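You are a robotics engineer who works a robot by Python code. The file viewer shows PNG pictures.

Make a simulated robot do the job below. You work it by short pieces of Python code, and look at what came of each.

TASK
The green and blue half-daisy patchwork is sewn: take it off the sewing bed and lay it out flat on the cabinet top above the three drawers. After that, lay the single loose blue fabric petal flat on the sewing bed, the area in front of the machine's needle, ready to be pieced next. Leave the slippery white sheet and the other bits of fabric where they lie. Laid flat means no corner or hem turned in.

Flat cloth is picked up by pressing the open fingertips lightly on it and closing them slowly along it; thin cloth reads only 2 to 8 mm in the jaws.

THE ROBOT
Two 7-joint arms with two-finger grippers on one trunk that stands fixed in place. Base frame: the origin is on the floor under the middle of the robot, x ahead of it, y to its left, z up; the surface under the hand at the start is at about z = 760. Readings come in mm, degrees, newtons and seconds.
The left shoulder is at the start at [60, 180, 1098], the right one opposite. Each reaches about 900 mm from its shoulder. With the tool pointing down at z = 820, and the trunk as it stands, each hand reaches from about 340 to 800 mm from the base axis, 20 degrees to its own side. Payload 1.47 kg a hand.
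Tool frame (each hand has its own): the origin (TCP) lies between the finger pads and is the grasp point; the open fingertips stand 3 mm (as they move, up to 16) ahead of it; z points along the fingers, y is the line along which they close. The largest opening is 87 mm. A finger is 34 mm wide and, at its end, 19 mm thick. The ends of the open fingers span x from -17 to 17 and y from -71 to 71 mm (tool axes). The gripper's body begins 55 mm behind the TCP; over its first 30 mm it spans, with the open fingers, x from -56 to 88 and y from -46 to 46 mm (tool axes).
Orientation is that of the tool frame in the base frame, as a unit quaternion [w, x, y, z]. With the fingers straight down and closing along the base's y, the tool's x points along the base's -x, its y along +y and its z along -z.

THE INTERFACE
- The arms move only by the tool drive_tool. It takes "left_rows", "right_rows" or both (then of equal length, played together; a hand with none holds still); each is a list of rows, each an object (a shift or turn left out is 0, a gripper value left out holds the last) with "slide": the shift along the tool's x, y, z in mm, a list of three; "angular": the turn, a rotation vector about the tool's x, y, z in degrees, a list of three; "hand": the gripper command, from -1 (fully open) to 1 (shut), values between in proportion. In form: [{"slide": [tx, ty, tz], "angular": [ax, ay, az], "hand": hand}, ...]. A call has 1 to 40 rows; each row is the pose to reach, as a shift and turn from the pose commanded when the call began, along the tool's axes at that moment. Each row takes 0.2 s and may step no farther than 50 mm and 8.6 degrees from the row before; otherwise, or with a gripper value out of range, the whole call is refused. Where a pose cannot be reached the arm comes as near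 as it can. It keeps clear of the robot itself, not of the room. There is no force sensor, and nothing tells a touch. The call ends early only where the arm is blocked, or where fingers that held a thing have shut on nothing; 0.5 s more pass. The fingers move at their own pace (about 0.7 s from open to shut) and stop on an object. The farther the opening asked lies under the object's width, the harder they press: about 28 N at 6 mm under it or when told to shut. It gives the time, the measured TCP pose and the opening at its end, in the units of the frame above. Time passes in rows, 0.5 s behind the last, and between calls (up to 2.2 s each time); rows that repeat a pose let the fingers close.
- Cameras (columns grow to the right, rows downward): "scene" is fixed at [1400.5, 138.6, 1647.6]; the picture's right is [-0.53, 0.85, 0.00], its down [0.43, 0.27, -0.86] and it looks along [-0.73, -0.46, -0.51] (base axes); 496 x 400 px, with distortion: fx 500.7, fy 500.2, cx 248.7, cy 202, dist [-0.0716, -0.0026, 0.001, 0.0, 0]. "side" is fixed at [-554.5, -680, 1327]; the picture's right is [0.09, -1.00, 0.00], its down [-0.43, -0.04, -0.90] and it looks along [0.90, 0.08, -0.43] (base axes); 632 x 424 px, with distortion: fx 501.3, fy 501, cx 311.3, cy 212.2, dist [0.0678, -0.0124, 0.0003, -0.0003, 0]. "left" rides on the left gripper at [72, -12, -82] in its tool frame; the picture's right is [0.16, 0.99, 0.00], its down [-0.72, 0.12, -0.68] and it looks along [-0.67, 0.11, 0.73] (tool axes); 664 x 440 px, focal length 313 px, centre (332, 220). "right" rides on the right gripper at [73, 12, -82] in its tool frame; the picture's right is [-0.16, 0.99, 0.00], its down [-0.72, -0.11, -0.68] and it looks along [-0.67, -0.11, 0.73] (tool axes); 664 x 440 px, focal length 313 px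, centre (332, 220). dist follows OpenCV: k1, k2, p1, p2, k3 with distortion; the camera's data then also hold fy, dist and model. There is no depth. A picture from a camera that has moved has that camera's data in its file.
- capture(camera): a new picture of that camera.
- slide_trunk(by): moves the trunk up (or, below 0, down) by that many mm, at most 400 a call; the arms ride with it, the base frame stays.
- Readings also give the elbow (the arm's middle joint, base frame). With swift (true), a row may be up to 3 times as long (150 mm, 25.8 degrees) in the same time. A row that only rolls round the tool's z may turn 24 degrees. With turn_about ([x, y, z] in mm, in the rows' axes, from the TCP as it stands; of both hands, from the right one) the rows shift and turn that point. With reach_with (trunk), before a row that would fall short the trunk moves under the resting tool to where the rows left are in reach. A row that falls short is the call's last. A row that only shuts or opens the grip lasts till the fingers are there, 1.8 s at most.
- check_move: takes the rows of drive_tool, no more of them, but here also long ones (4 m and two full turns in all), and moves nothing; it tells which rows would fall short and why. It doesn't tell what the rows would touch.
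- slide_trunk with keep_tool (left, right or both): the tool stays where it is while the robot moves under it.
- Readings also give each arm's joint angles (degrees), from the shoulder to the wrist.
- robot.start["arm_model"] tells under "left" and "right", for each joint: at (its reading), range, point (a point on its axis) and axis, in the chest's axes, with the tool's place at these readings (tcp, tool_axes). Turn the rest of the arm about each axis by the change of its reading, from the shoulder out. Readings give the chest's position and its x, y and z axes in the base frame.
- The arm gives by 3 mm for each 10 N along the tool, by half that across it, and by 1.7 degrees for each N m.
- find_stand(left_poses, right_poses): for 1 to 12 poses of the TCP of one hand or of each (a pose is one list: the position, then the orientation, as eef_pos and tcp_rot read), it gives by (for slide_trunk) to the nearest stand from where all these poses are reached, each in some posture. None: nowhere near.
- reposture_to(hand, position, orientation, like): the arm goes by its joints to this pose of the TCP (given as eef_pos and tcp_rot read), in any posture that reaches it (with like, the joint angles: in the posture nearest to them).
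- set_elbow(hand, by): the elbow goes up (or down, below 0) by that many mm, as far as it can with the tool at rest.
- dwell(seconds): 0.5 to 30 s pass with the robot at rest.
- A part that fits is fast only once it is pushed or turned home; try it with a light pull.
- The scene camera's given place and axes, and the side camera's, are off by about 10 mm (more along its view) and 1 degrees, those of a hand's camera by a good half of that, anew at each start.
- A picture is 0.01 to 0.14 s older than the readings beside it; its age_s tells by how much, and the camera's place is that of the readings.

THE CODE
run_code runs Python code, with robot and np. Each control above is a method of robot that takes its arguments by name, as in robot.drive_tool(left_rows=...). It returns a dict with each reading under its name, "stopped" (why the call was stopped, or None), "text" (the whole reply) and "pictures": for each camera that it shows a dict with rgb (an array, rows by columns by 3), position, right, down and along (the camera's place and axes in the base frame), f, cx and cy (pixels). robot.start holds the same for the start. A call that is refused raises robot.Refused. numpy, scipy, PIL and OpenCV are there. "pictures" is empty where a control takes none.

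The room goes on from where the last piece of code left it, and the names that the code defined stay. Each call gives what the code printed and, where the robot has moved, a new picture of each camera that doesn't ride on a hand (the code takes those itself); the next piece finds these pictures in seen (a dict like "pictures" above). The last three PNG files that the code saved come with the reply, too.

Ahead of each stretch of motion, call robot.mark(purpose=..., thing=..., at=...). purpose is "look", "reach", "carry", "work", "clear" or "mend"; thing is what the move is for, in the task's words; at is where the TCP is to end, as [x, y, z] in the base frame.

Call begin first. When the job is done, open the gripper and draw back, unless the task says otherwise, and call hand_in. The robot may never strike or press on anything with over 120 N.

Request:
begin()

```text
The code runs in /workdir/runs/start0.
clock: 0.0
left_eef_pos: [550.6, -15.2, 1076.3]
left_tcp_rot: [0.0, 0.0, 1.0, 0.001]
left_grip_width: 86.8
left_joint angles: [-30.9, 38.4, -7.0, 88.3, -15.5, 63.1, 33.3]
left_elbow: [280.2, 150.7, 1388.6]
right_eef_pos: [316.0, -387.0, 1002.6]
right_tcp_rot: [0.0, 0.0, 1.0, 0.002]
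right_grip_width: 86.6
right_joint angles: [28.4, -0.8, -3.7, 134.1, -27.4, 39.1, -11.9]
right_elbow: [86.0, -323.4, 1435.6]
trunk travel left (down, up): [-97.0, 133.0]
chest position: [29.6, 1.0, 1097.4]
chest axes: [[1.0, 0.0002, 0.0], [-0.0002, 1.0, 0.0], [0.0, 0.0, 1.0]]
at 0 s; pictures: scene, side
```

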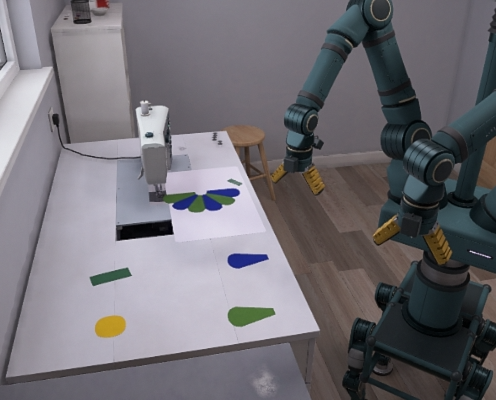

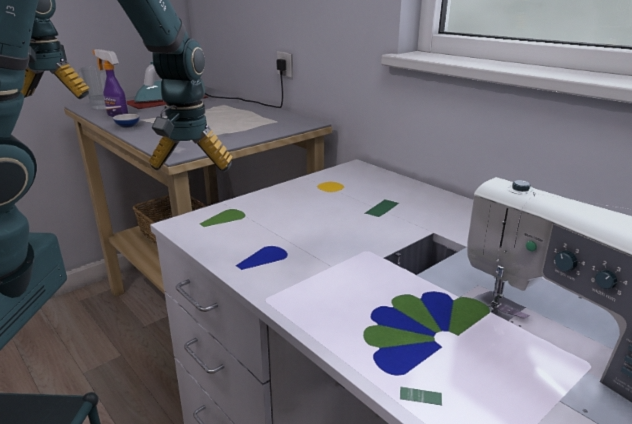

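```python
import numpy as np, cv2
from PIL import Image
print(robot.start.keys())
print(robot.start['text'])
print(robot.start['arm_model'])
P={}
for c in ['scene','side','left','right']:
    r=robot.capture(camera=c)
    p=r['pictures'][c]; P[c]=p
    print(c,{k:v for k,v in p.items() if k!='rgb'})
for c in ['scene','side']:
    im=Image.fromarray(P[c]['rgb']); im.resize((im.width*3,im.height*3),Image.LANCZOS).save(c+'0.png')
Image.fromarray(np.vstack([P['left']['rgb'],P['right']['rgb']])).save('hands0.png')
```

```text
dict_keys(['stopped', 'text', 'clock', 'left_eef_pos', 'left_tcp_rot', 'left_grip_width', 'left_joint angles', 'left_elbow', 'right_eef_pos', 'right_tcp_rot', 'right_grip_width', 'right_joint angles', 'right_elbow', 'trunk travel left (down, up)', 'chest position', 'chest axes', 'pictures', 'arm_model'])
clock: 0.0
left_eef_pos: [550.6, -15.2, 1076.3]
left_tcp_rot: [0.0, 0.0, 1.0, 0.001]
left_grip_width: 86.8
left_joint angles: [-30.9, 38.4, -7.0, 88.3, -15.5, 63.1, 33.3]
left_elbow: [280.2, 150.7, 1388.6]
right_eef_pos: [316.0, -387.0, 1002.6]
right_tcp_rot: [0.0, 0.0, 1.0, 0.002]
right_grip_width: 86.6
right_joint angles: [28.4, -0.8, -3.7, 134.1, -27.4, 39.1, -11.9]
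right_elbow: [86.0, -323.4, 1435.6]
trunk travel left (down, up): [-97.0, 133.0]
chest position: [29.6, 1.0, 1097.4]
chest axes: [[1.0, 0.0002, 0.0], [-0.0002, 1.0, 0.0], [0.0, 0.0, 1.0]]
{'left': {'at': [-30.91, 38.36, -6.99, 88.33, -15.47, 63.09, 33.3], 'range': [[-129.0, 129.0], [-84.0, 118.0], [-147.0, 147.0], [2.0, 147.0], [-164.0, 164.0], [-115.0, 115.0], [-172.0, 172.0]], 'point': [[30.0, 122.9, -155.6], [30.0, 179.7, 0.0], [88.2, 176.3, 92.4], [251.2, 150.2, 290.0], [350.5, 97.0, 273.6], [520.9, -14.9, 170.2], [520.9, -14.9, 100.2]], 'axis': [[0.0, 0.3429, 0.9394], [0.5137, 0.8059, -0.2942], [-0.5325, 0.0306, -0.8459], [0.428, 0.8719, -0.2379], [-0.7454, 0.4894, 0.4526], [0.5489, 0.8359, 0.0], [-0.0001, 0.0001, 1.0]], 'slides': [False, False, False, False, False, False, False], 'tcp': [520.9, -14.9, -22.2], 'tool_axes': [[-1.0, -0.0002, -0.0001], [-0.0002, 1.0, 0.0], [0.0001, -0.0001, -1.0]]}, 'right': {'at': [28.39, -0.83, -3.73, 134.06, -27.41, 39.08, -11.86], 'range': [[-129.0, 129.0], [-84.0, 118.0], [-147.0, 147.0], [2.0, 147.0], [-164.0, 164.0], [-115.0, 115.0], [-172.0, 172.0]], 'point': [[30.0, -122.9, -155.6], [30.0, -179.7, 0.0], [28.6, -216.4, 102.8], [57.1, -321.1, 336.4], [145.3, -357.1, 274.0], [286.3, -386.5, 96.6], [286.4, -386.4, 26.6]], 'axis': [[0.0, 0.3429, -0.9394], [0.4754, 0.8264, 0.3017], [-0.0127, -0.3364, 0.9416], [0.5317, 0.7953, 0.2913], [0.6174, -0.1285, -0.7761], [0.205, 0.9788, 0.0011], [0.0004, 0.001, -1.0]], 'slides': [False, False, False, False, False, False, False], 'tcp': [286.4, -386.3, -95.8], 'tool_axes': [[-1.0, -0.0004, -0.0004], [-0.0004, 1.0, 0.001], [0.0004, 0.001, -1.0]]}}
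scene {'position': array([1400.5,  138.6, 1647.6]), 'right': array([-0.5329,  0.8462,  0.    ]), 'down': array([ 0.4339,  0.2733, -0.8585]), 'along': array([-0.7264, -0.4575, -0.5128]), 'f': 500.7, 'cx': 248.7, 'cy': 202.0, 'fy': 500.2, 'dist': array([-0.0716, -0.0026,  0.001 ,  0.    ,  0.    ]), 'model': 'radial', 'age_s': 0.016}
side {'position': array([-554.5, -680. , 1327. ]), 'right': array([ 0.0862, -0.9963,  0.    ]), 'down': array([-0.4315, -0.0373, -0.9013]), 'along': array([ 0.898 ,  0.0777, -0.4331]), 'f': 501.3, 'cx': 311.3, 'cy': 212.2, 'fy': 501.0, 'dist': array([ 0.0678, -0.0124,  0.0003, -0.0003,  0.    ]), 'model': 'radial', 'age_s': 0.022}
left {'position': array([ 479.4,  -26. , 1158.6]), 'right': array([-1.581e-01,  9.874e-01,  4.000e-04]), 'down': array([0.724 , 0.1157, 0.6801]), 'along': array([ 0.6714,  0.1078, -0.7332]), 'f': 312.7, 'cx': 332.0, 'cy': 220.0, 'age_s': 0.041}
right {'position': array([ 244.1, -373.7, 1083.2]), 'right': array([0.1576, 0.9875, 0.0023]), 'down': array([ 0.7235, -0.117 ,  0.6804]), 'along': array([ 0.6722, -0.1055, -0.7328]), 'f': 312.7, 'cx': 332.0, 'cy': 220.0, 'age_s': 0.04}
at 0 s; pictures: scene0.png, side0.png, hands0.png
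```

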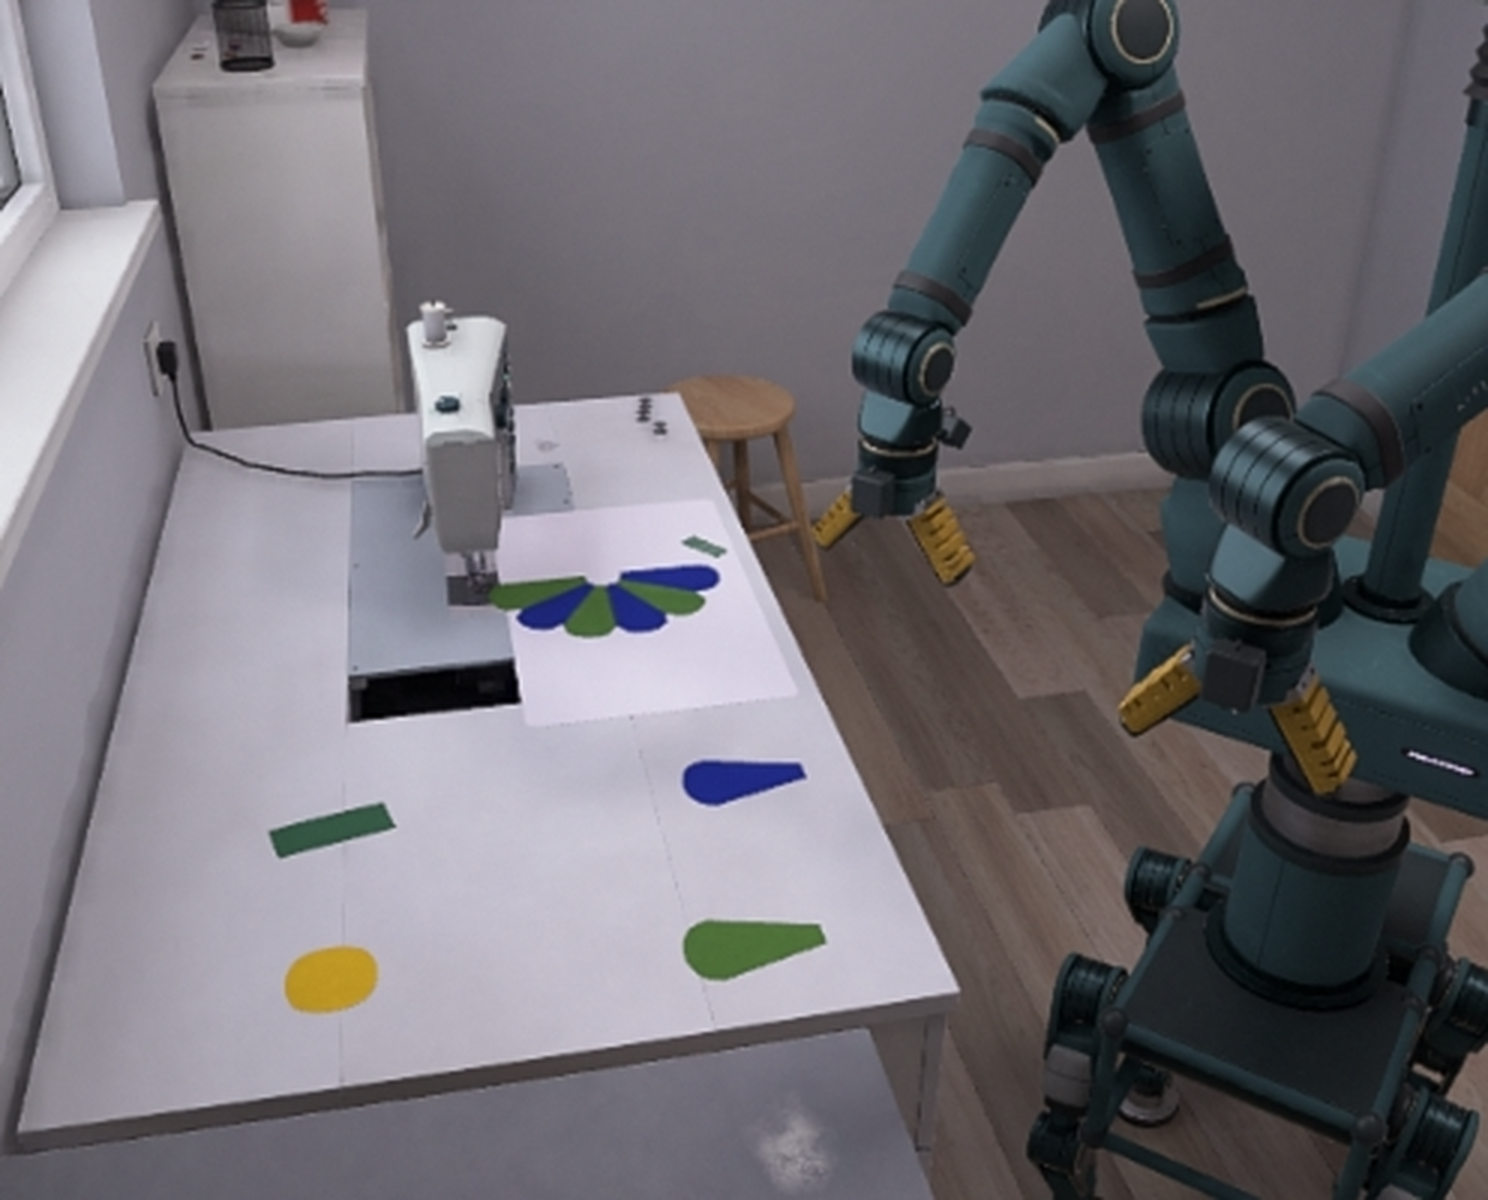

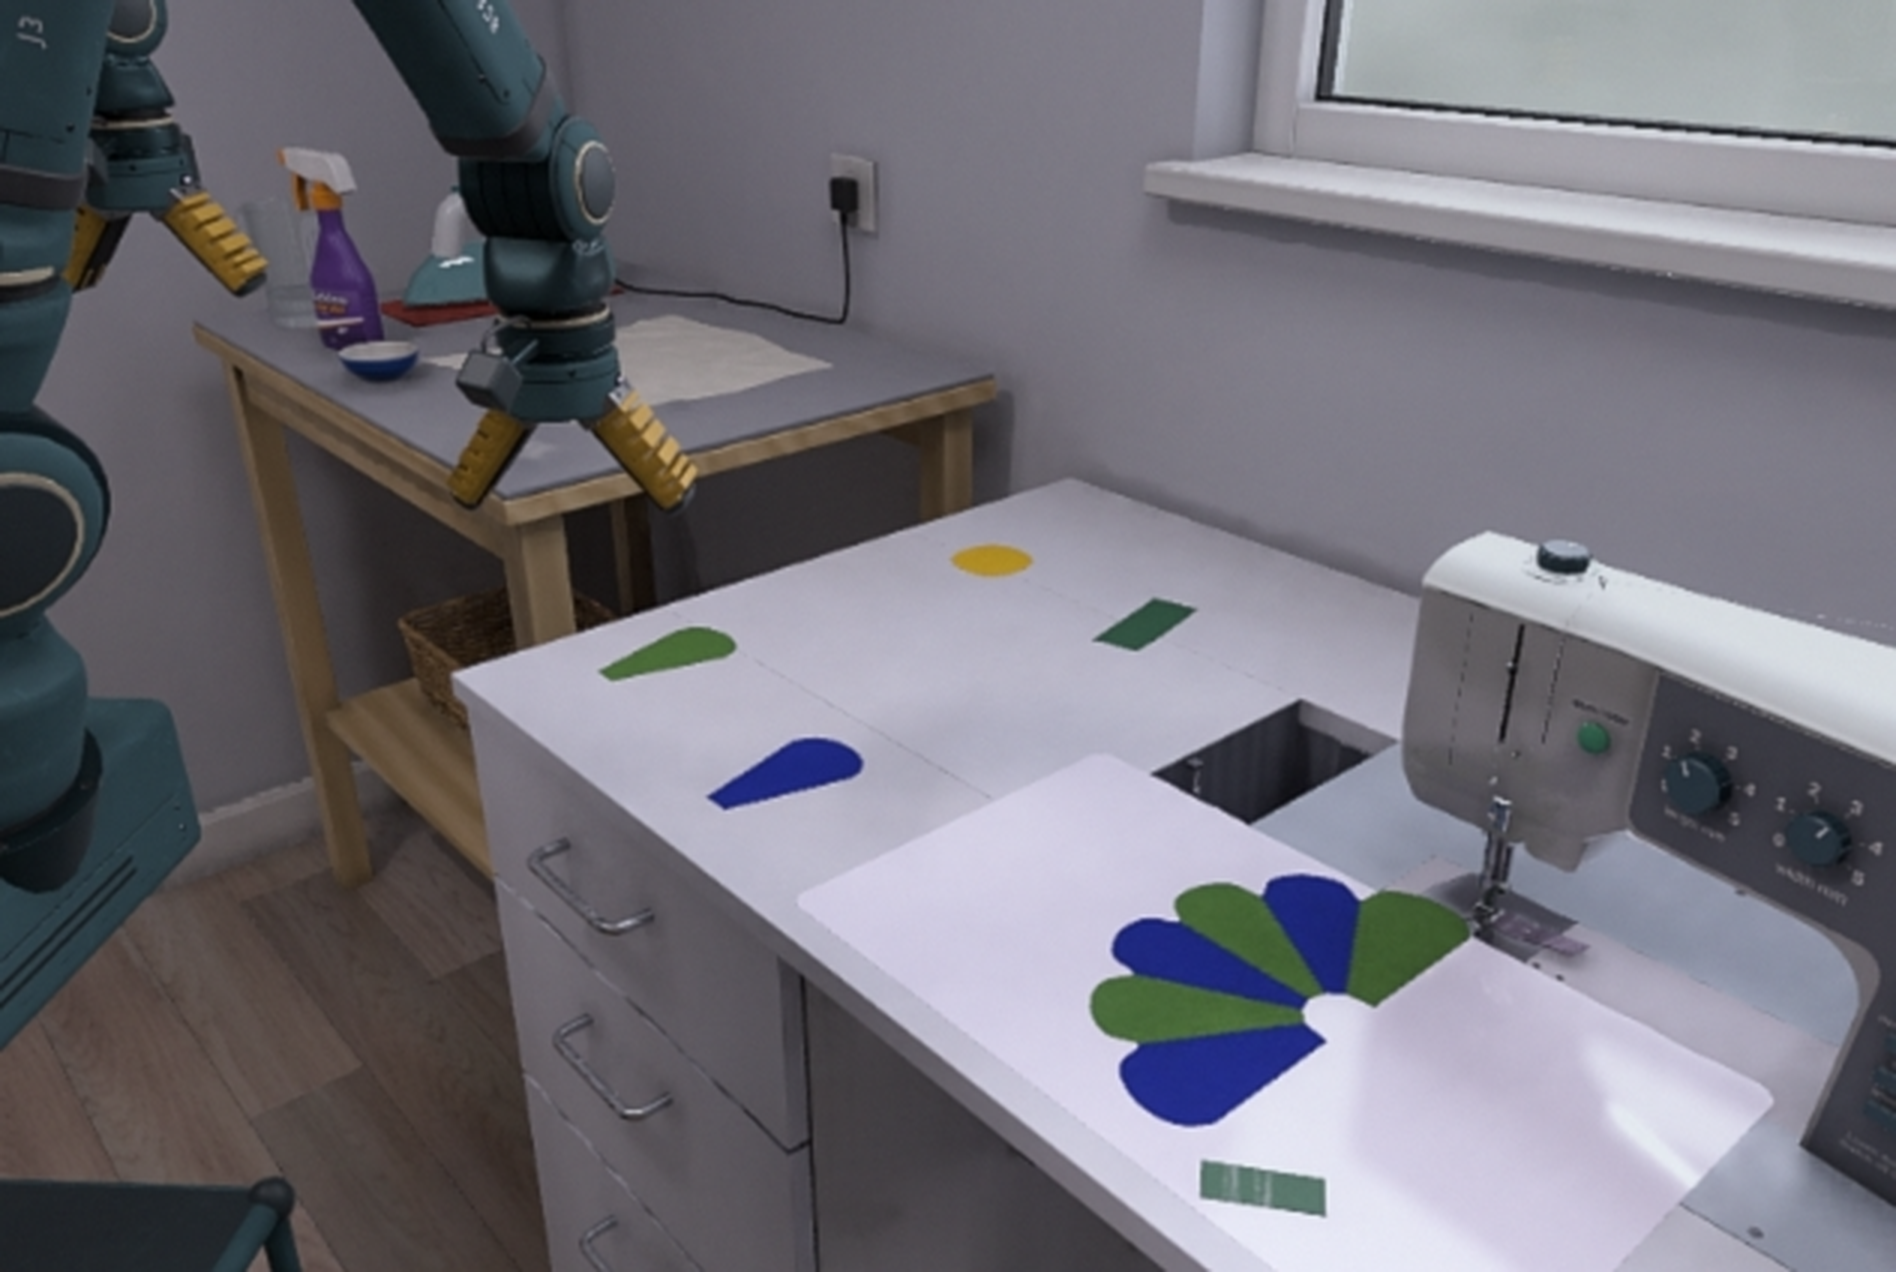

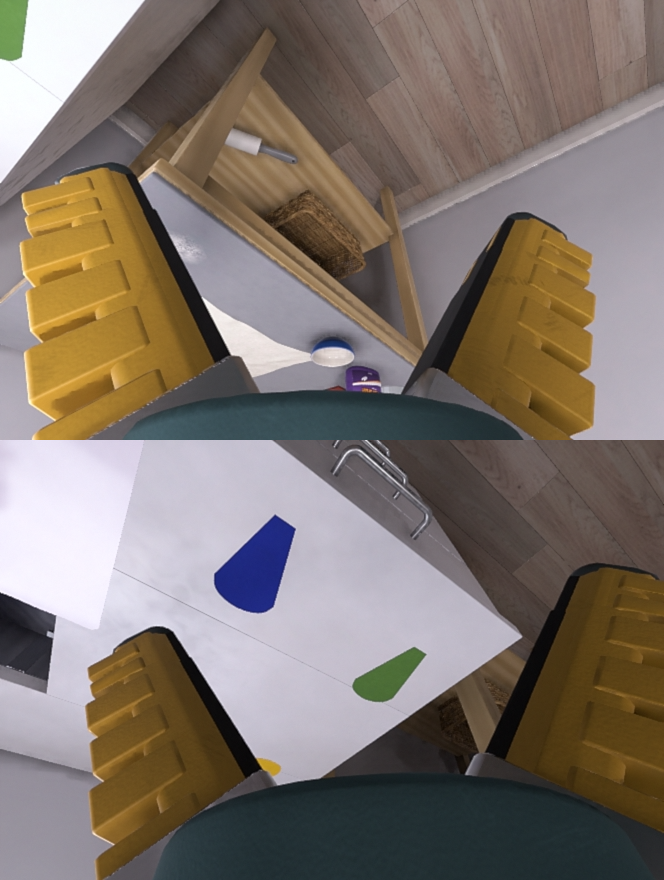

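```python
from scipy.spatial.transform import Rotation as Rot
def camR(p): return np.array([p['right'],p['down'],p['along']],float)
def K(p): return np.array([[p['f'],0,p['cx']],[0,p.get('fy',p['f']),p['cy']],[0,0,1.]])
def D(p): return np.array(p.get('dist',np.zeros(5)),float)
def ray(p,uv):
    uv=np.array(uv,float).reshape(-1,1,2)
    n=cv2.undistortPoints(uv,K(p),D(p)).reshape(-1,2)
    d=np.c_[n,np.ones(len(n))]@camR(p)
    return d/np.linalg.norm(d,axis=1)[:,None]
def onz(p,uv,z):
    d=ray(p,uv); o=np.array(p['position'],float)
    return o+d*((z-o[2])/d[:,2])[:,None]
def proj(p,X):
    X=np.array(X,float).reshape(-1,3)
    c=(X-p['position'])@camR(p).T
    x=c[:,0]/c[:,2]; y=c[:,1]/c[:,2]; k1,k2,p1,p2,k3=D(p)
    r2=x*x+y*y; s=1+k1*r2+k2*r2*r2+k3*r2**3
    xd=x*s+2*p1*x*y+p2*(r2+2*x*x); yd=y*s+p1*(r2+2*y*y)+2*p2*x*y
    k=K(p); out=np.c_[k[0,0]*xd+k[0,2],k[1,1]*yd+k[1,2]]
    out[(c[:,2]<=0)|(r2>3)]=-1e4
    return out
def tri(obs):
    A=np.zeros((3,3));b=np.zeros(3)
    for p,uv in obs:
        d=ray(p,uv)[0]; M=np.eye(3)-np.outer(d,d); A+=M; b+=M@p['position']
    X=np.linalg.solve(A,b)
    return X,[np.round(proj(p,X)[0]-uv,1) for p,uv in obs]
s3=lambda u,v:((u+.5)/3-.5,(v+.5)/3-.5)
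pts={'corner':[('scene',s3(958,990)),('side',s3(454,675)),('right',(521,635-440))],
'bl1':[('scene',s3(802,763)),('side',s3(725,810)),('right',(276,514-440))],
'bl2':[('scene',s3(807,777)),('side',s3(708,797)),('right',(296,529-440))],
'gr1':[('scene',s3(821,924)),('side',s3(612,681)),('right',(415,646-440))],
'gr2':[('scene',s3(827,942)),('side',s3(598,671)),('right',(426,654-440))],
'yel':[('scene',s3(331,979)),('side',s3(992,560))],
'hole':[('scene',s3(349,723)),('side',s3(1303,699))],
'far':[('scene',s3(19,1133)),('side',s3(1072,478))],
'strip':[('scene',s3(704,546)),('side',s3(1263,1188))],
}
for k,o in pts.items():
    X,e=tri([(P[c],uv) for c,uv in o]); print(k,X.round(1),e)
    print('    ',[(c,onz(P[c],uv,760)[0,:2].round(0)) for c,uv in o])
def ortho(p,z,x0,x1,y0,y1,s=1.0):
    # picture up = +x, picture left=+y
    xs=np.arange(x1,x0,-1/s); ys=np.arange(y1,y0,-1/s)
    Y,X=np.meshgrid(ys,xs); W=np.c_[X.ravel(),Y.ravel(),np.full(X.size,z)]
    uv=proj(p,W).astype(np.float32)
    im=cv2.remap(p['rgb'],uv[:,0].reshape(X.shape),uv[:,1].reshape(X.shape),cv2.INTER_CUBIC).copy()
    for x in range(int(np.ceil(x0/100))*100,int(x1),100):
        r=int((x1-x)*s); cv2.line(im,(0,r),(im.shape[1],r),(255,80,80),1); cv2.putText(im,f'x{x}',(2,r-2),0,.45,(255,0,0),1)
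    for y in range(int(np.ceil(y0/100))*100,int(y1),100):
        c=int((y1-y)*s); cv2.line(im,(c,0),(c,im.shape[0]),(255,80,80),1); cv2.putText(im,f'y{y}',(c+2,12),0,.45,(255,0,0),1)
    return im
for c in ['scene','side']:
    Image.fromarray(ortho(P[c],760,-300,1000,-1200,100,0.9)).save('o_'+c+'.png')
```

```text
corner [ 546.7 -177.   748.5] [array([6. , 0.2]), array([-0.1, -1.6]), array([-12.8,   1.7])]
     [('scene', array([ 565., -186.])), ('side', array([ 516., -190.])), ('right', array([ 536., -168.]))]
bl1 [ 347.6 -452.   745.7] [array([2.2, 0.1]), array([0.4, 1.2]), array([-3.4,  6. ])]
     [('scene', array([ 367., -448.])), ('side', array([ 330., -456.])), ('right', array([ 338., -444.]))]
bl2 [ 365.2 -435.6  745.6] [array([2.3, 0.3]), array([0.4, 0.9]), array([-4. ,  5.3])]
     [('scene', array([ 384., -433.])), ('side', array([ 346., -440.])), ('right', array([ 356., -428.]))]
gr1 [ 544.3 -313.1  748.8] [array([4. , 1.4]), array([ 0. , -1.2]), array([-7.5,  1.6])]
     [('scene', array([ 556., -319.])), ('side', array([ 517., -322.])), ('right', array([ 533., -305.]))]
gr2 [ 561.1 -297.2  749.4] [array([4.3, 1.3]), array([ 0.3, -1.3]), array([-7.2,  1.3])]
     [('scene', array([ 573., -303.])), ('side', array([ 533., -305.])), ('right', array([ 550., -290.]))]
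yel [ 824.9 -622.6  753.5] [array([2.1, 1.4]), array([ 1.7, -1.2])]
     [('scene', array([ 829., -625.])), ('side', array([ 800., -619.]))]
hole [ 549.3 -884.2  751.9] [array([-0.,  0.]), array([ 0., -0.])]
     [('scene', array([ 557., -875.])), ('side', array([ 534., -881.]))]
far [1069.6 -700.3  755.5] [array([2.3, 1.8]), array([ 1.5, -1.2])]
     [('scene', array([1071., -705.])), ('side', array([1044., -695.]))]
strip [  25.5 -793.4  746.4] [array([-0.5, -0.2]), array([-1.1,  0.6])]
     [('scene', array([  47., -777.])), ('side', array([  13., -793.]))]
at 0 s; pictures: o_scene.png, o_side.png
```

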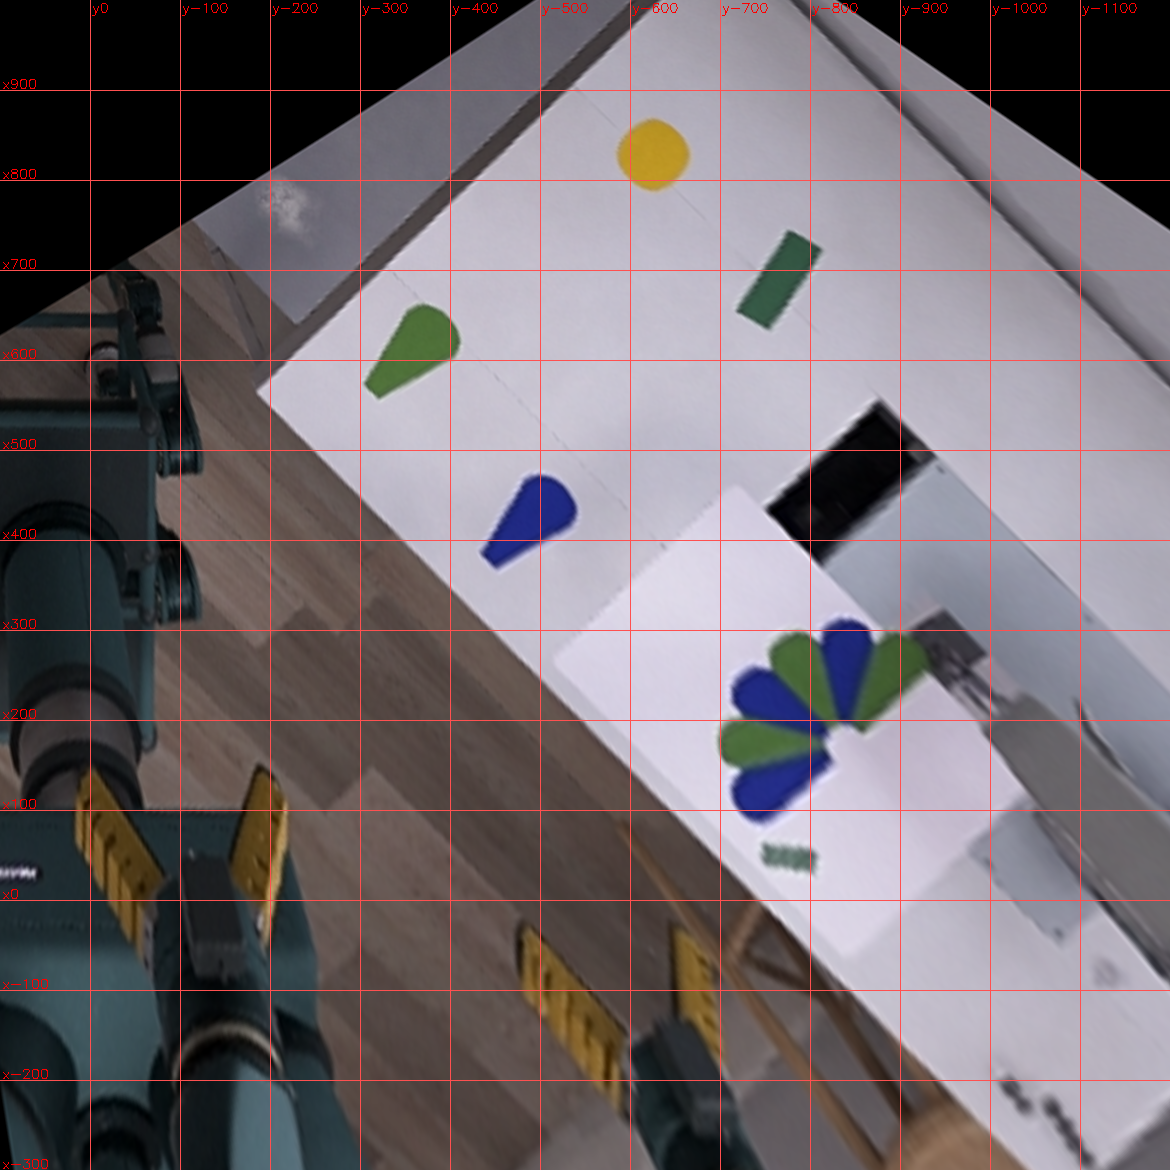

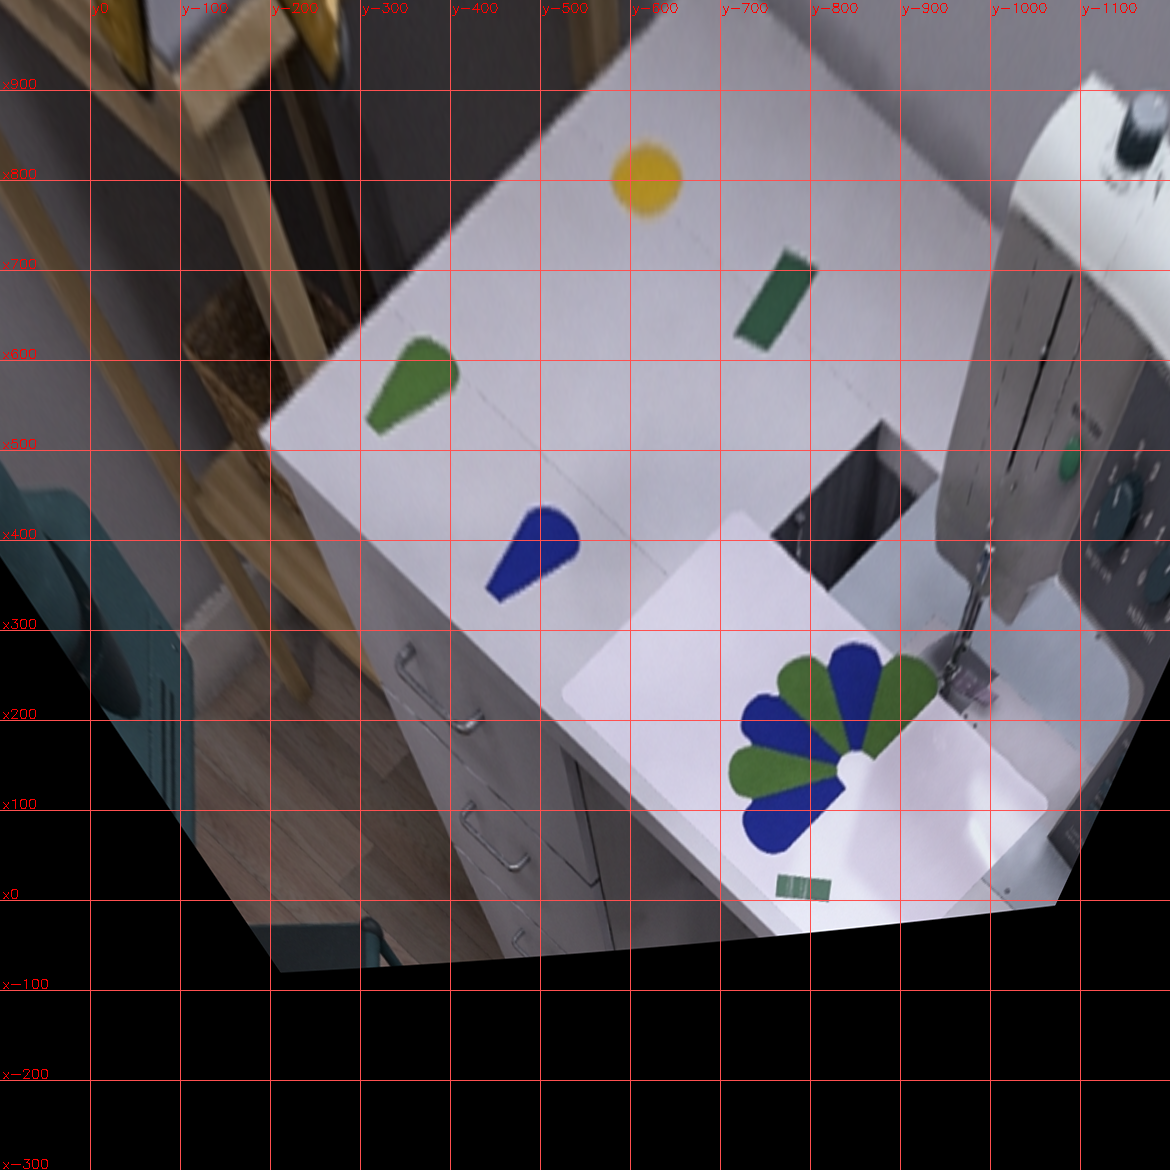

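```python
def crop(p,x0,y0,x1,y1,s,name=None,grid=20):
    im=np.array(Image.fromarray(p['rgb'][y0:y1,x0:x1]).resize(((x1-x0)*s,(y1-y0)*s),Image.BICUBIC))
    if grid:
        for x in range((x0//grid+1)*grid,x1,grid):
            c=int((x-x0+.5)*s); cv2.line(im,(c,0),(c,8),(255,0,0),1); cv2.putText(im,str(x),(c-12,20),0,.4,(255,0,0),1)
        for y in range((y0//grid+1)*grid,y1,grid):
            c=int((y-y0+.5)*s); cv2.line(im,(0,c),(8,c),(255,0,0),1); cv2.putText(im,str(y),(10,c+4),0,.4,(255,0,0),1)
    if name: Image.fromarray(im).save(name)
    return im
crop(P['side'],350,240,560,420,6,'a.png')
crop(P['scene'],125,90,255,230,8,'b.png')
crop(P['side'],130,90,250,185,9,'c.png',10)
```

```text
at 0 s; pictures: a.png, b.png, c.png
```

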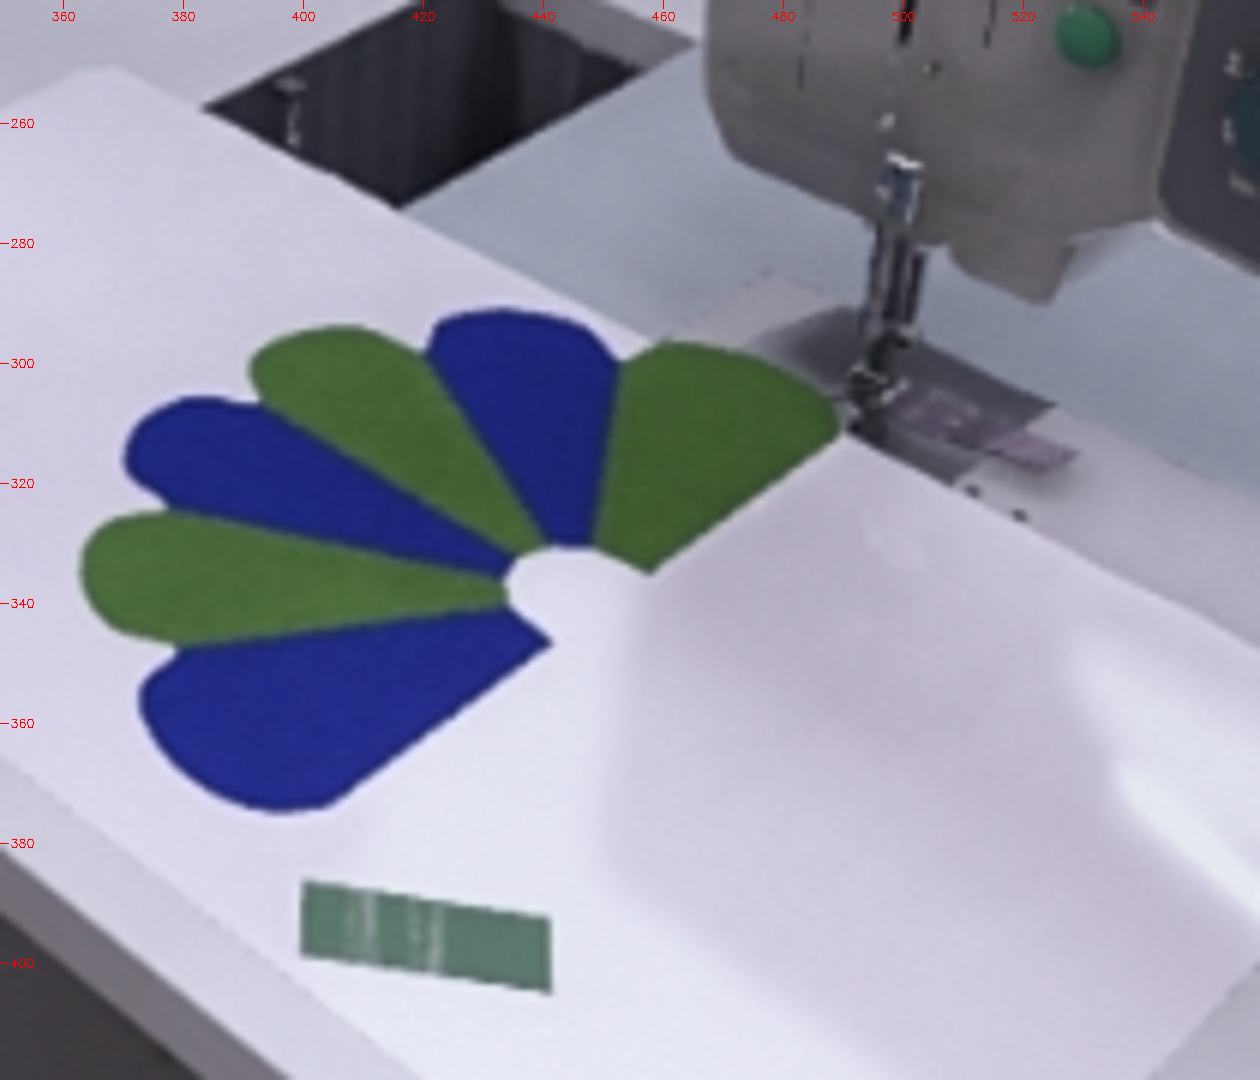

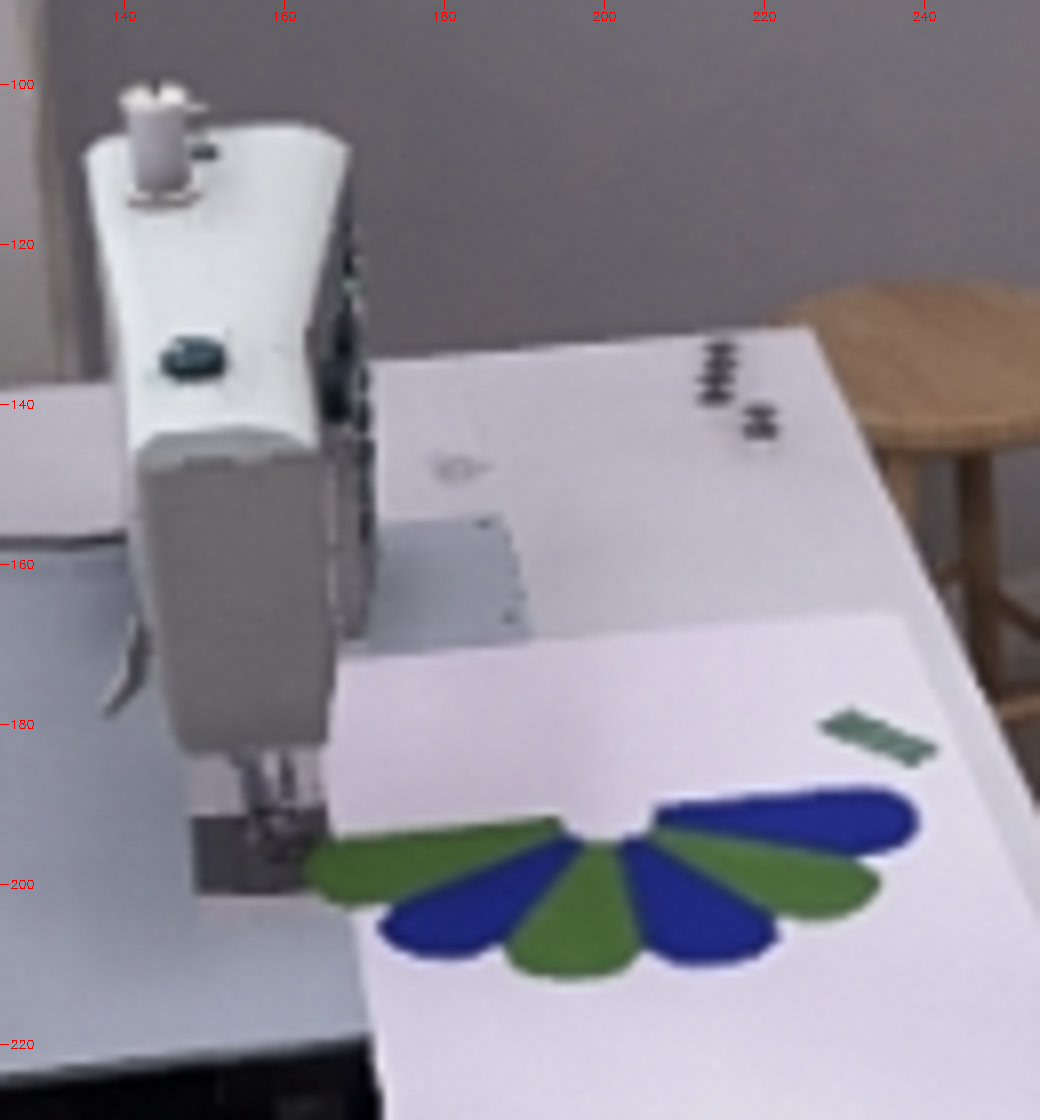

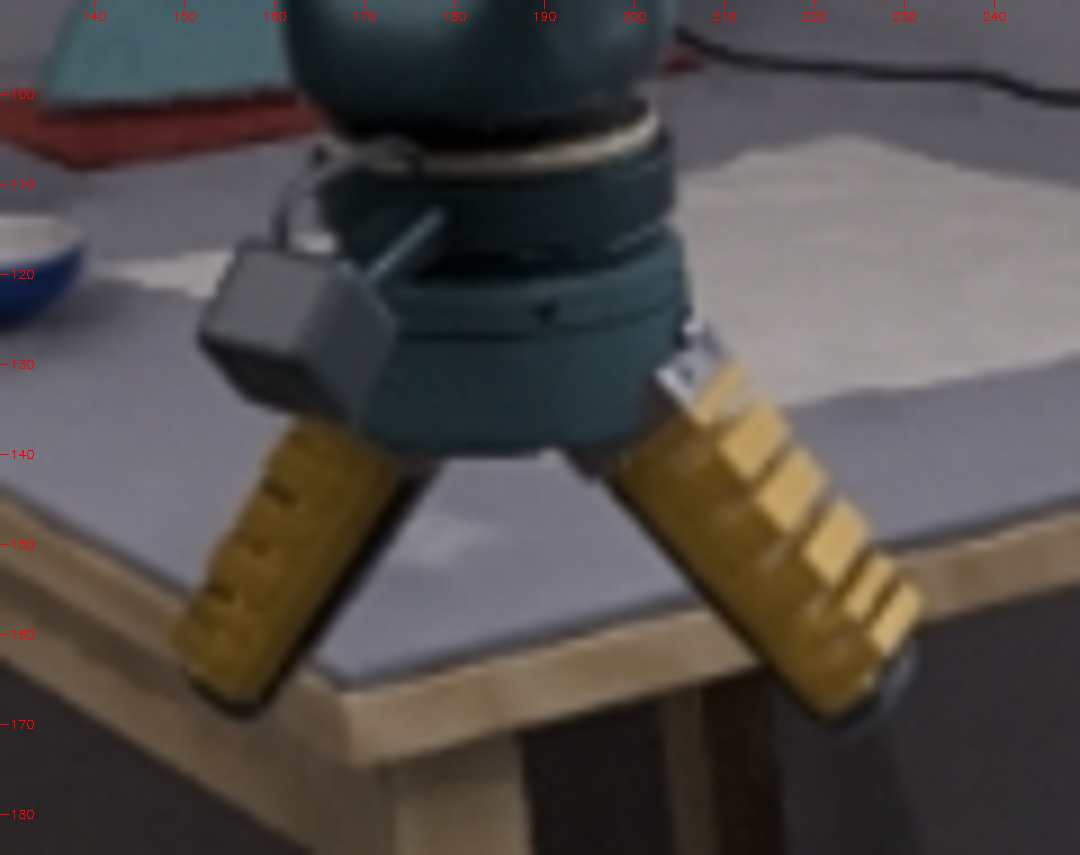

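```python
from scipy.optimize import least_squares
za=lambda u,v:(350+(u+.5)/6-.5,240+(v+.5)/6-.5)
zb=lambda u,v:(125+(u+.5)/8-.5,90+(v+.5)/8-.5)
pts.update({
'in1':[('side',za(553,643)),('scene',zb(655,807))],
'in2':[('side',za(651,575)),('scene',zb(560,817))],
'n12':[('side',za(180,648)),('scene',zb(860,857))],
'n23':[('side',za(170,510)),('scene',zb(772,914))],
'n34':[('side',za(260,402)),('scene',zb(642,946))],
'n45':[('side',za(424,354)),('scene',zb(503,942))],
'n56':[('side',za(620,364)),('scene',zb(395,903))],
'sA':[('side',s3(1094,642)),('scene',s3(396,826))],
'sB':[('side',s3(1137,651)),('scene',s3(383,801))],
'sC':[('side',s3(1197,609)),('scene',s3(268,831))],
'sD':[('side',s3(1155,597)),('scene',s3(280,859))],
})
VIEW={'scene':P['scene'],'side':P['side'],'right':P['right']}
def kind(n): return 'right' if n.startswith('r') else n
def corr(p,d):
    R=camR(p); q=dict(p)
    R2=Rot.from_rotvec(np.radians(d[3:])).as_matrix()@R
    q['position']=np.array(p['position'])+d[:3]@R; q['right'],q['down'],q['along']=R2
    return q
CN=['scene','side','right']
def ba(pts,hprior=(755,15),verbose=True):
    keys=list(pts)
    X0=[np.mean([onz(VIEW[c],uv,750)[0,:2] for c,uv in pts[k]],0) for k in keys]
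    x0=np.r_[np.zeros(18),750,np.ravel(X0)]
    sg=np.r_[[6,6,12,.6,.6,.6]*2,[3.5,3.5,5,.35,.35,.35]]
    def res(x):
        C={n:corr(p,x[6*CN.index(kind(n)):][:6]) for n,p in VIEW.items()}
        r=[x[:18]/sg,[(x[18]-hprior[0])/hprior[1]]]
        for i,k in enumerate(keys):
            X=np.r_[x[19+2*i:21+2*i],x[18]]
            for c,uv in pts[k]: r.append((proj(C[c],X)[0]-uv)/(0.6 if kind(c)!='right' else 1.0))
        return np.concatenate(r)
    s=least_squares(res,x0,loss='soft_l1',f_scale=2)
    cov=np.linalg.inv(s.jac.T@s.jac)
    if verbose:
        print('h',s.x[18].round(1),'+-',np.sqrt(cov[18,18]).round(1),'cost',s.cost); print(s.x[:18].reshape(3,6).round(2))
    return {c:s.x[6*i:6*i+6] for i,c in enumerate(CN)},s.x[18],{k:s.x[19+2*i:21+2*i] for i,k in enumerate(keys)},s
CAL,H,XY,s=ba(pts)
print({k:v.round(0) for k,v in XY.items()})
cs=corr(P['scene'],CAL['scene']); cd=corr(P['side'],CAL['side'])
e=onz(cs,[s3(958,990),zb(812,327),s3(19,1133)],H); print(e, np.degrees(np.arctan2(*(e[1]-e[0])[[1,0]])),np.degrees(np.arctan2(*(e[2]-e[0])[[1,0]])))
O=XY['corner'].copy(); a=np.arctan2(*(e[1]-e[0])[[1,0]]); U=np.array([np.cos(a),np.sin(a)]); V=np.array([-U[1],U[0]])
def W(u,v,z): return np.r_[O+u*U+v*V,z]
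def uvz(X): X=np.array(X,float); return np.stack([(X[...,:2]-O)@U,(X[...,:2]-O)@V,X[...,2]],-1)
def top(p,z,u0,u1,v0,v1,s=1.0,g=100):
    us=np.arange(u0,u1,1/s); vs=np.arange(v1,v0,-1/s); UU,VV=np.meshgrid(us,vs)
    Wd=np.c_[O+UU.ravel()[:,None]*U+VV.ravel()[:,None]*V,np.full(UU.size,z)]
    uv=proj(p,Wd).astype(np.float32)
    im=cv2.remap(p['rgb'],uv[:,0].reshape(UU.shape),uv[:,1].reshape(UU.shape),cv2.INTER_CUBIC).copy()
    if g:
        for u in range(int(np.ceil(u0/g))*g,int(u1),g):
            c=int((u-u0)*s); cv2.line(im,(c,0),(c,im.shape[0]),(255,110,110),1); cv2.putText(im,f'u{u}',(c+2,12),0,.45,(255,0,0),1)
        for v in range(int(np.ceil(v0/g))*g,int(v1),g):
            r=int((v1-v)*s); cv2.line(im,(0,r),(im.shape[1],r),(255,110,110),1); cv2.putText(im,f'v{v}',(2,r-2),0,.45,(255,0,0),1)
    return im
Image.fromarray(top(cd,H,-50,1050,-50,800,1.2)).save('a.png')
Image.fromarray(top(cs,H,-50,1050,-50,800,1.2)).save('b.png')
for n,o in {'headtopfrontleft':[(cs,zb(318,452)),(cd,s3(1422,582))],'headbotfrontleft':[(cs,zb(326,745)),(cd,za(728,158))],'dial':[(cs,zb(193,352)),(cd,s3(1563,550))]}.items():
    X,er=tri(o); print(n,uvz(X).round(0),er)
# drawer unit's right edge, on plane v=20
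for px in [s3(805,975),s3(812,1200),s3(470,705),s3(540,1200)]:
    d=ray(cd,px)[0]; o=cd['position']
    for v0 in (10,25):
        t=(v0-(o[:2]-O)@V)/(d[:2]@V); print(v0,uvz(o+t*d).round(0),end=' ')
    print()
```

```text
h 760.9 +- 4.7 cost 11.82199528979131
[[ 9.39 -2.79 -7.4  -0.44 -0.09  0.86]
 [-3.68  0.92 -0.95 -0.33 -0.03 -0.59]
 [-3.36  0.76  5.3   0.08  0.43 -0.19]]
{'corner': array([ 538., -179.]), 'bl1': array([ 340., -449.]), 'bl2': array([ 357., -433.]), 'gr1': array([ 533., -314.]), 'gr2': array([ 550., -298.]), 'yel': array([ 816., -617.]), 'hole': array([ 539., -878.]), 'far': array([1062., -693.]), 'strip': array([  14., -786.]), 'in1': array([ 125., -834.]), 'in2': array([ 157., -866.]), 'n12': array([ 114., -731.]), 'n23': array([ 176., -731.]), 'n34': array([ 231., -761.]), 'n45': array([ 261., -814.]), 'n56': array([ 260., -875.]), 'sA': array([ 637., -714.]), 'sB': array([ 618., -750.]), 'sC': array([ 711., -808.]), 'sD': array([ 732., -770.])}
[[  539.88211429  -179.27173852   760.92378134]
 [ -386.00951591 -1102.14754126   760.92378134]
 [ 1062.07389986  -692.93499022   760.92378134]] -135.09346445041274 -44.52827573571444
headtopfrontleft [690. 316. 977.] [array([0. , 0.1]), array([ 0.1, -0.1])]
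headbotfrontleft [702. 321. 834.] [array([0.1, 0.1]), array([ 0.3, -0.3])]
dial [ 746.  362. 1002.] [array([0.1, 0.2]), array([ 0.3, -0.3])]
10 [484.  10. 729.] 25 [461.  25. 708.] 
10 [478.  10. 536.] 25 [455.  25. 509.] 
10 [ -2.  10. 728.] 25 [-41.  25. 707.] 
10 [-16.  10. 157.] 25 [-56.  25. 116.]
at 0 s; pictures: a.png, b.png
```

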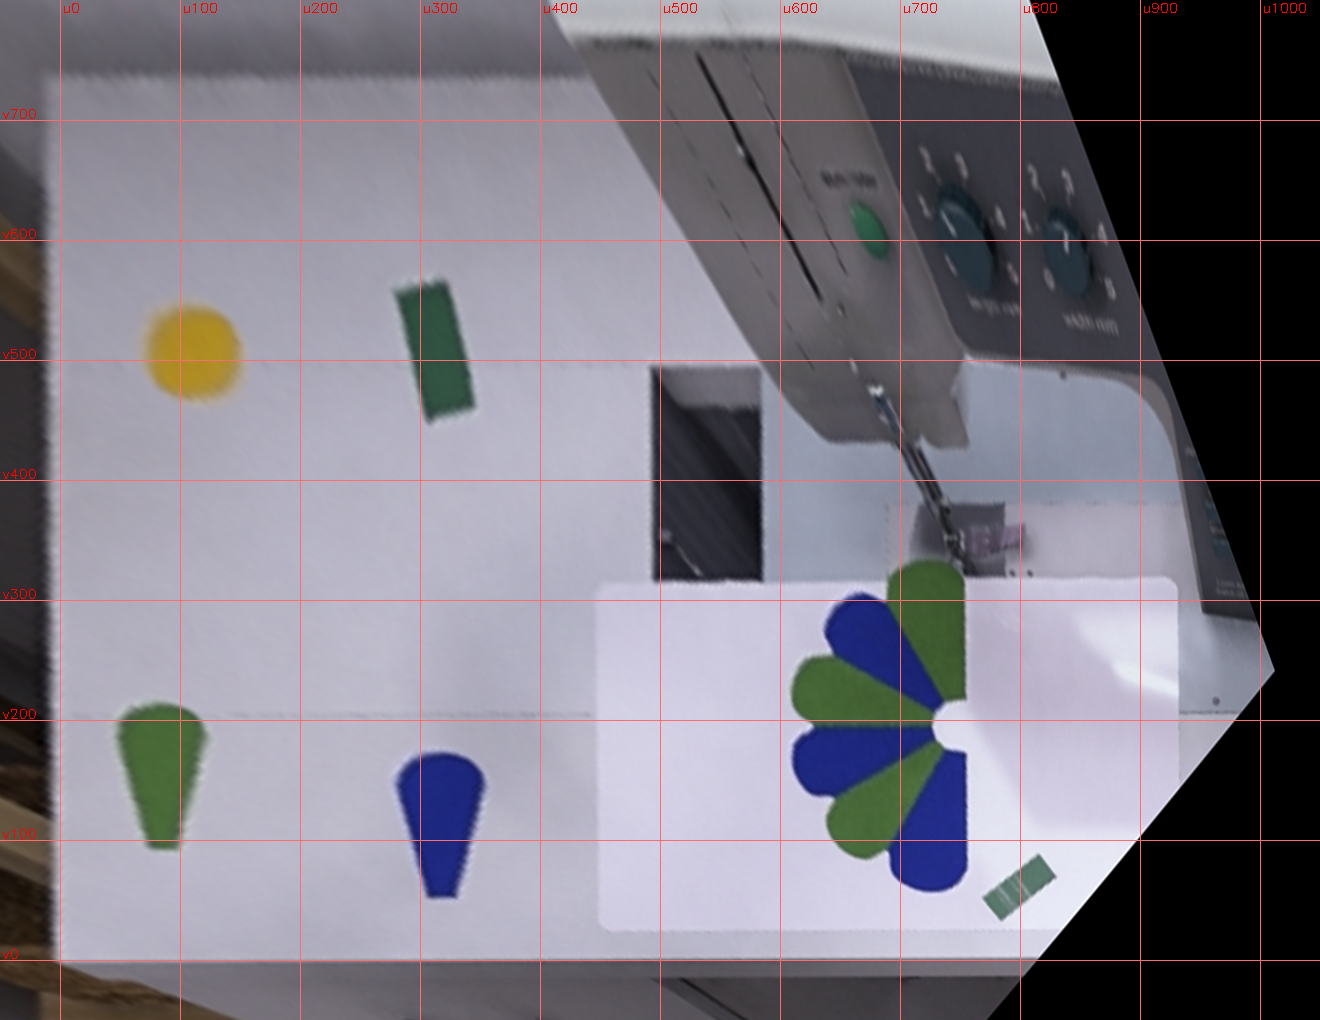

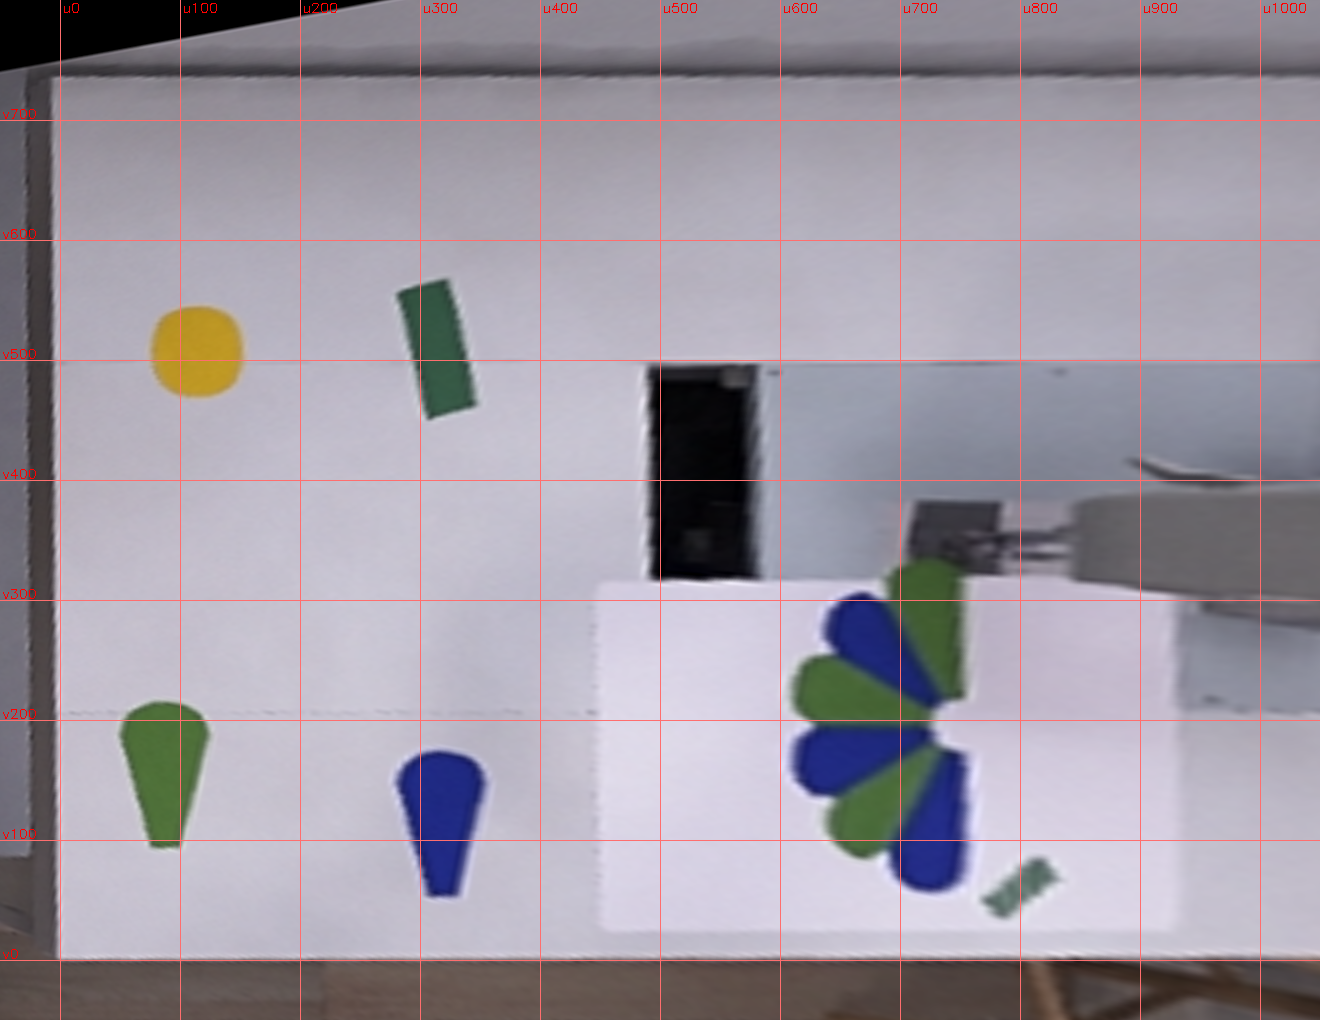

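```python
from scipy.spatial.transform import Slerp
def Rq(q): return Rot.from_quat([q[1],q[2],q[3],q[0]])
def qR(R): q=R.as_quat(); return [float(q[3]),float(q[0]),float(q[1]),float(q[2])]
def Rdown(psi):
    a=np.radians(psi); y=np.array([np.cos(a),np.sin(a),0]); z=np.array([0,0,-1.]); return Rot.from_matrix(np.c_[np.cross(y,z),y,z])
CMD={'p':np.array(robot.start['right_eef_pos'],float),'R':Rq(robot.start['right_tcp_rot']),'g':-1.0}
def g_of(w): return float(np.clip(1-2*w/87.,-1,1))
def rows_of(path):
    rows=[]
    for p,R,g in path:
        r={'slide':[float(x) for x in CMD['R'].inv().apply(np.array(p)-CMD['p'])],'angular':[float(x) for x in np.degrees((CMD['R'].inv()*R).as_rotvec())]}
        if g is not None: r['hand']=float(g)
        rows.append(r)
    return rows
LOG=[]
def run(path):
    r=robot.drive_tool(right_rows=rows_of(path))
    CMD['p']=np.array(path[-1][0],float); CMD['R']=path[-1][1]
    for _,_,g in path:
        if g is not None: CMD['g']=g
    m=np.array(r['right_eef_pos']); dR=np.degrees((Rq(r['right_tcp_rot'])*CMD['R'].inv()).as_rotvec())
    print('t',r['clock'],'stopped',r['stopped'],'meas',m,'uvz',uvz(m).round(1),'err',(m-CMD['p']).round(1),'rot err',dR.round(2),'w',r['right_grip_width'],'q',r['right_joint angles'],'elbow',r['right_elbow'],'chest',r['chest position'])
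    LOG.append(r); return r
def ease(n):
    t=np.arange(1,n+1)/n; return t*t*(3-2*t)
def line(p1,R1,g1,n,p0=None,R0=None,g0=None,e=True):
    p0=CMD['p'] if p0 is None else p0; R0=CMD['R'] if R0 is None else R0; g0=CMD['g'] if g0 is None else g0
    sl=Slerp([0,1],Rot.concatenate([R0,R1])); ts=ease(n) if e else np.arange(1,n+1)/n
    return [(p0+(np.array(p1)-p0)*t,sl(min(t,1)),None if g1 is None else g0+(g1-g0)*t) for t in ts]
def cap(c): return robot.capture(camera=c)['pictures'][c]
PSI=148.4
test=[(W(713,104,890),Rdown(PSI),None),(W(713,104,775),Rdown(PSI),None),(W(700,130,1040),Rdown(PSI),None),(W(400,320,1040),Rdown(PSI-90),None),(W(330,320,930),Rdown(PSI-90),None),(W(150,290,775),Rdown(PSI-90),None),(W(110,290,775),Rdown(PSI-90),None),(W(110,290,860),Rdown(PSI-90),None)]
print(robot.check_move(right_rows=rows_of(test))['text'])
for t in test: print(t[0].round(0))
```

```text
every row is in reach
[ 106. -756.  890.]
[ 106. -756.  775.]
[ 134. -765. 1040.]
[ 480. -688. 1040.]
[ 530. -638.  930.]
[ 636. -490.  775.]
[ 665. -462.  775.]
[ 665. -462.  860.]
at 0 s; pictures: scene, side
```

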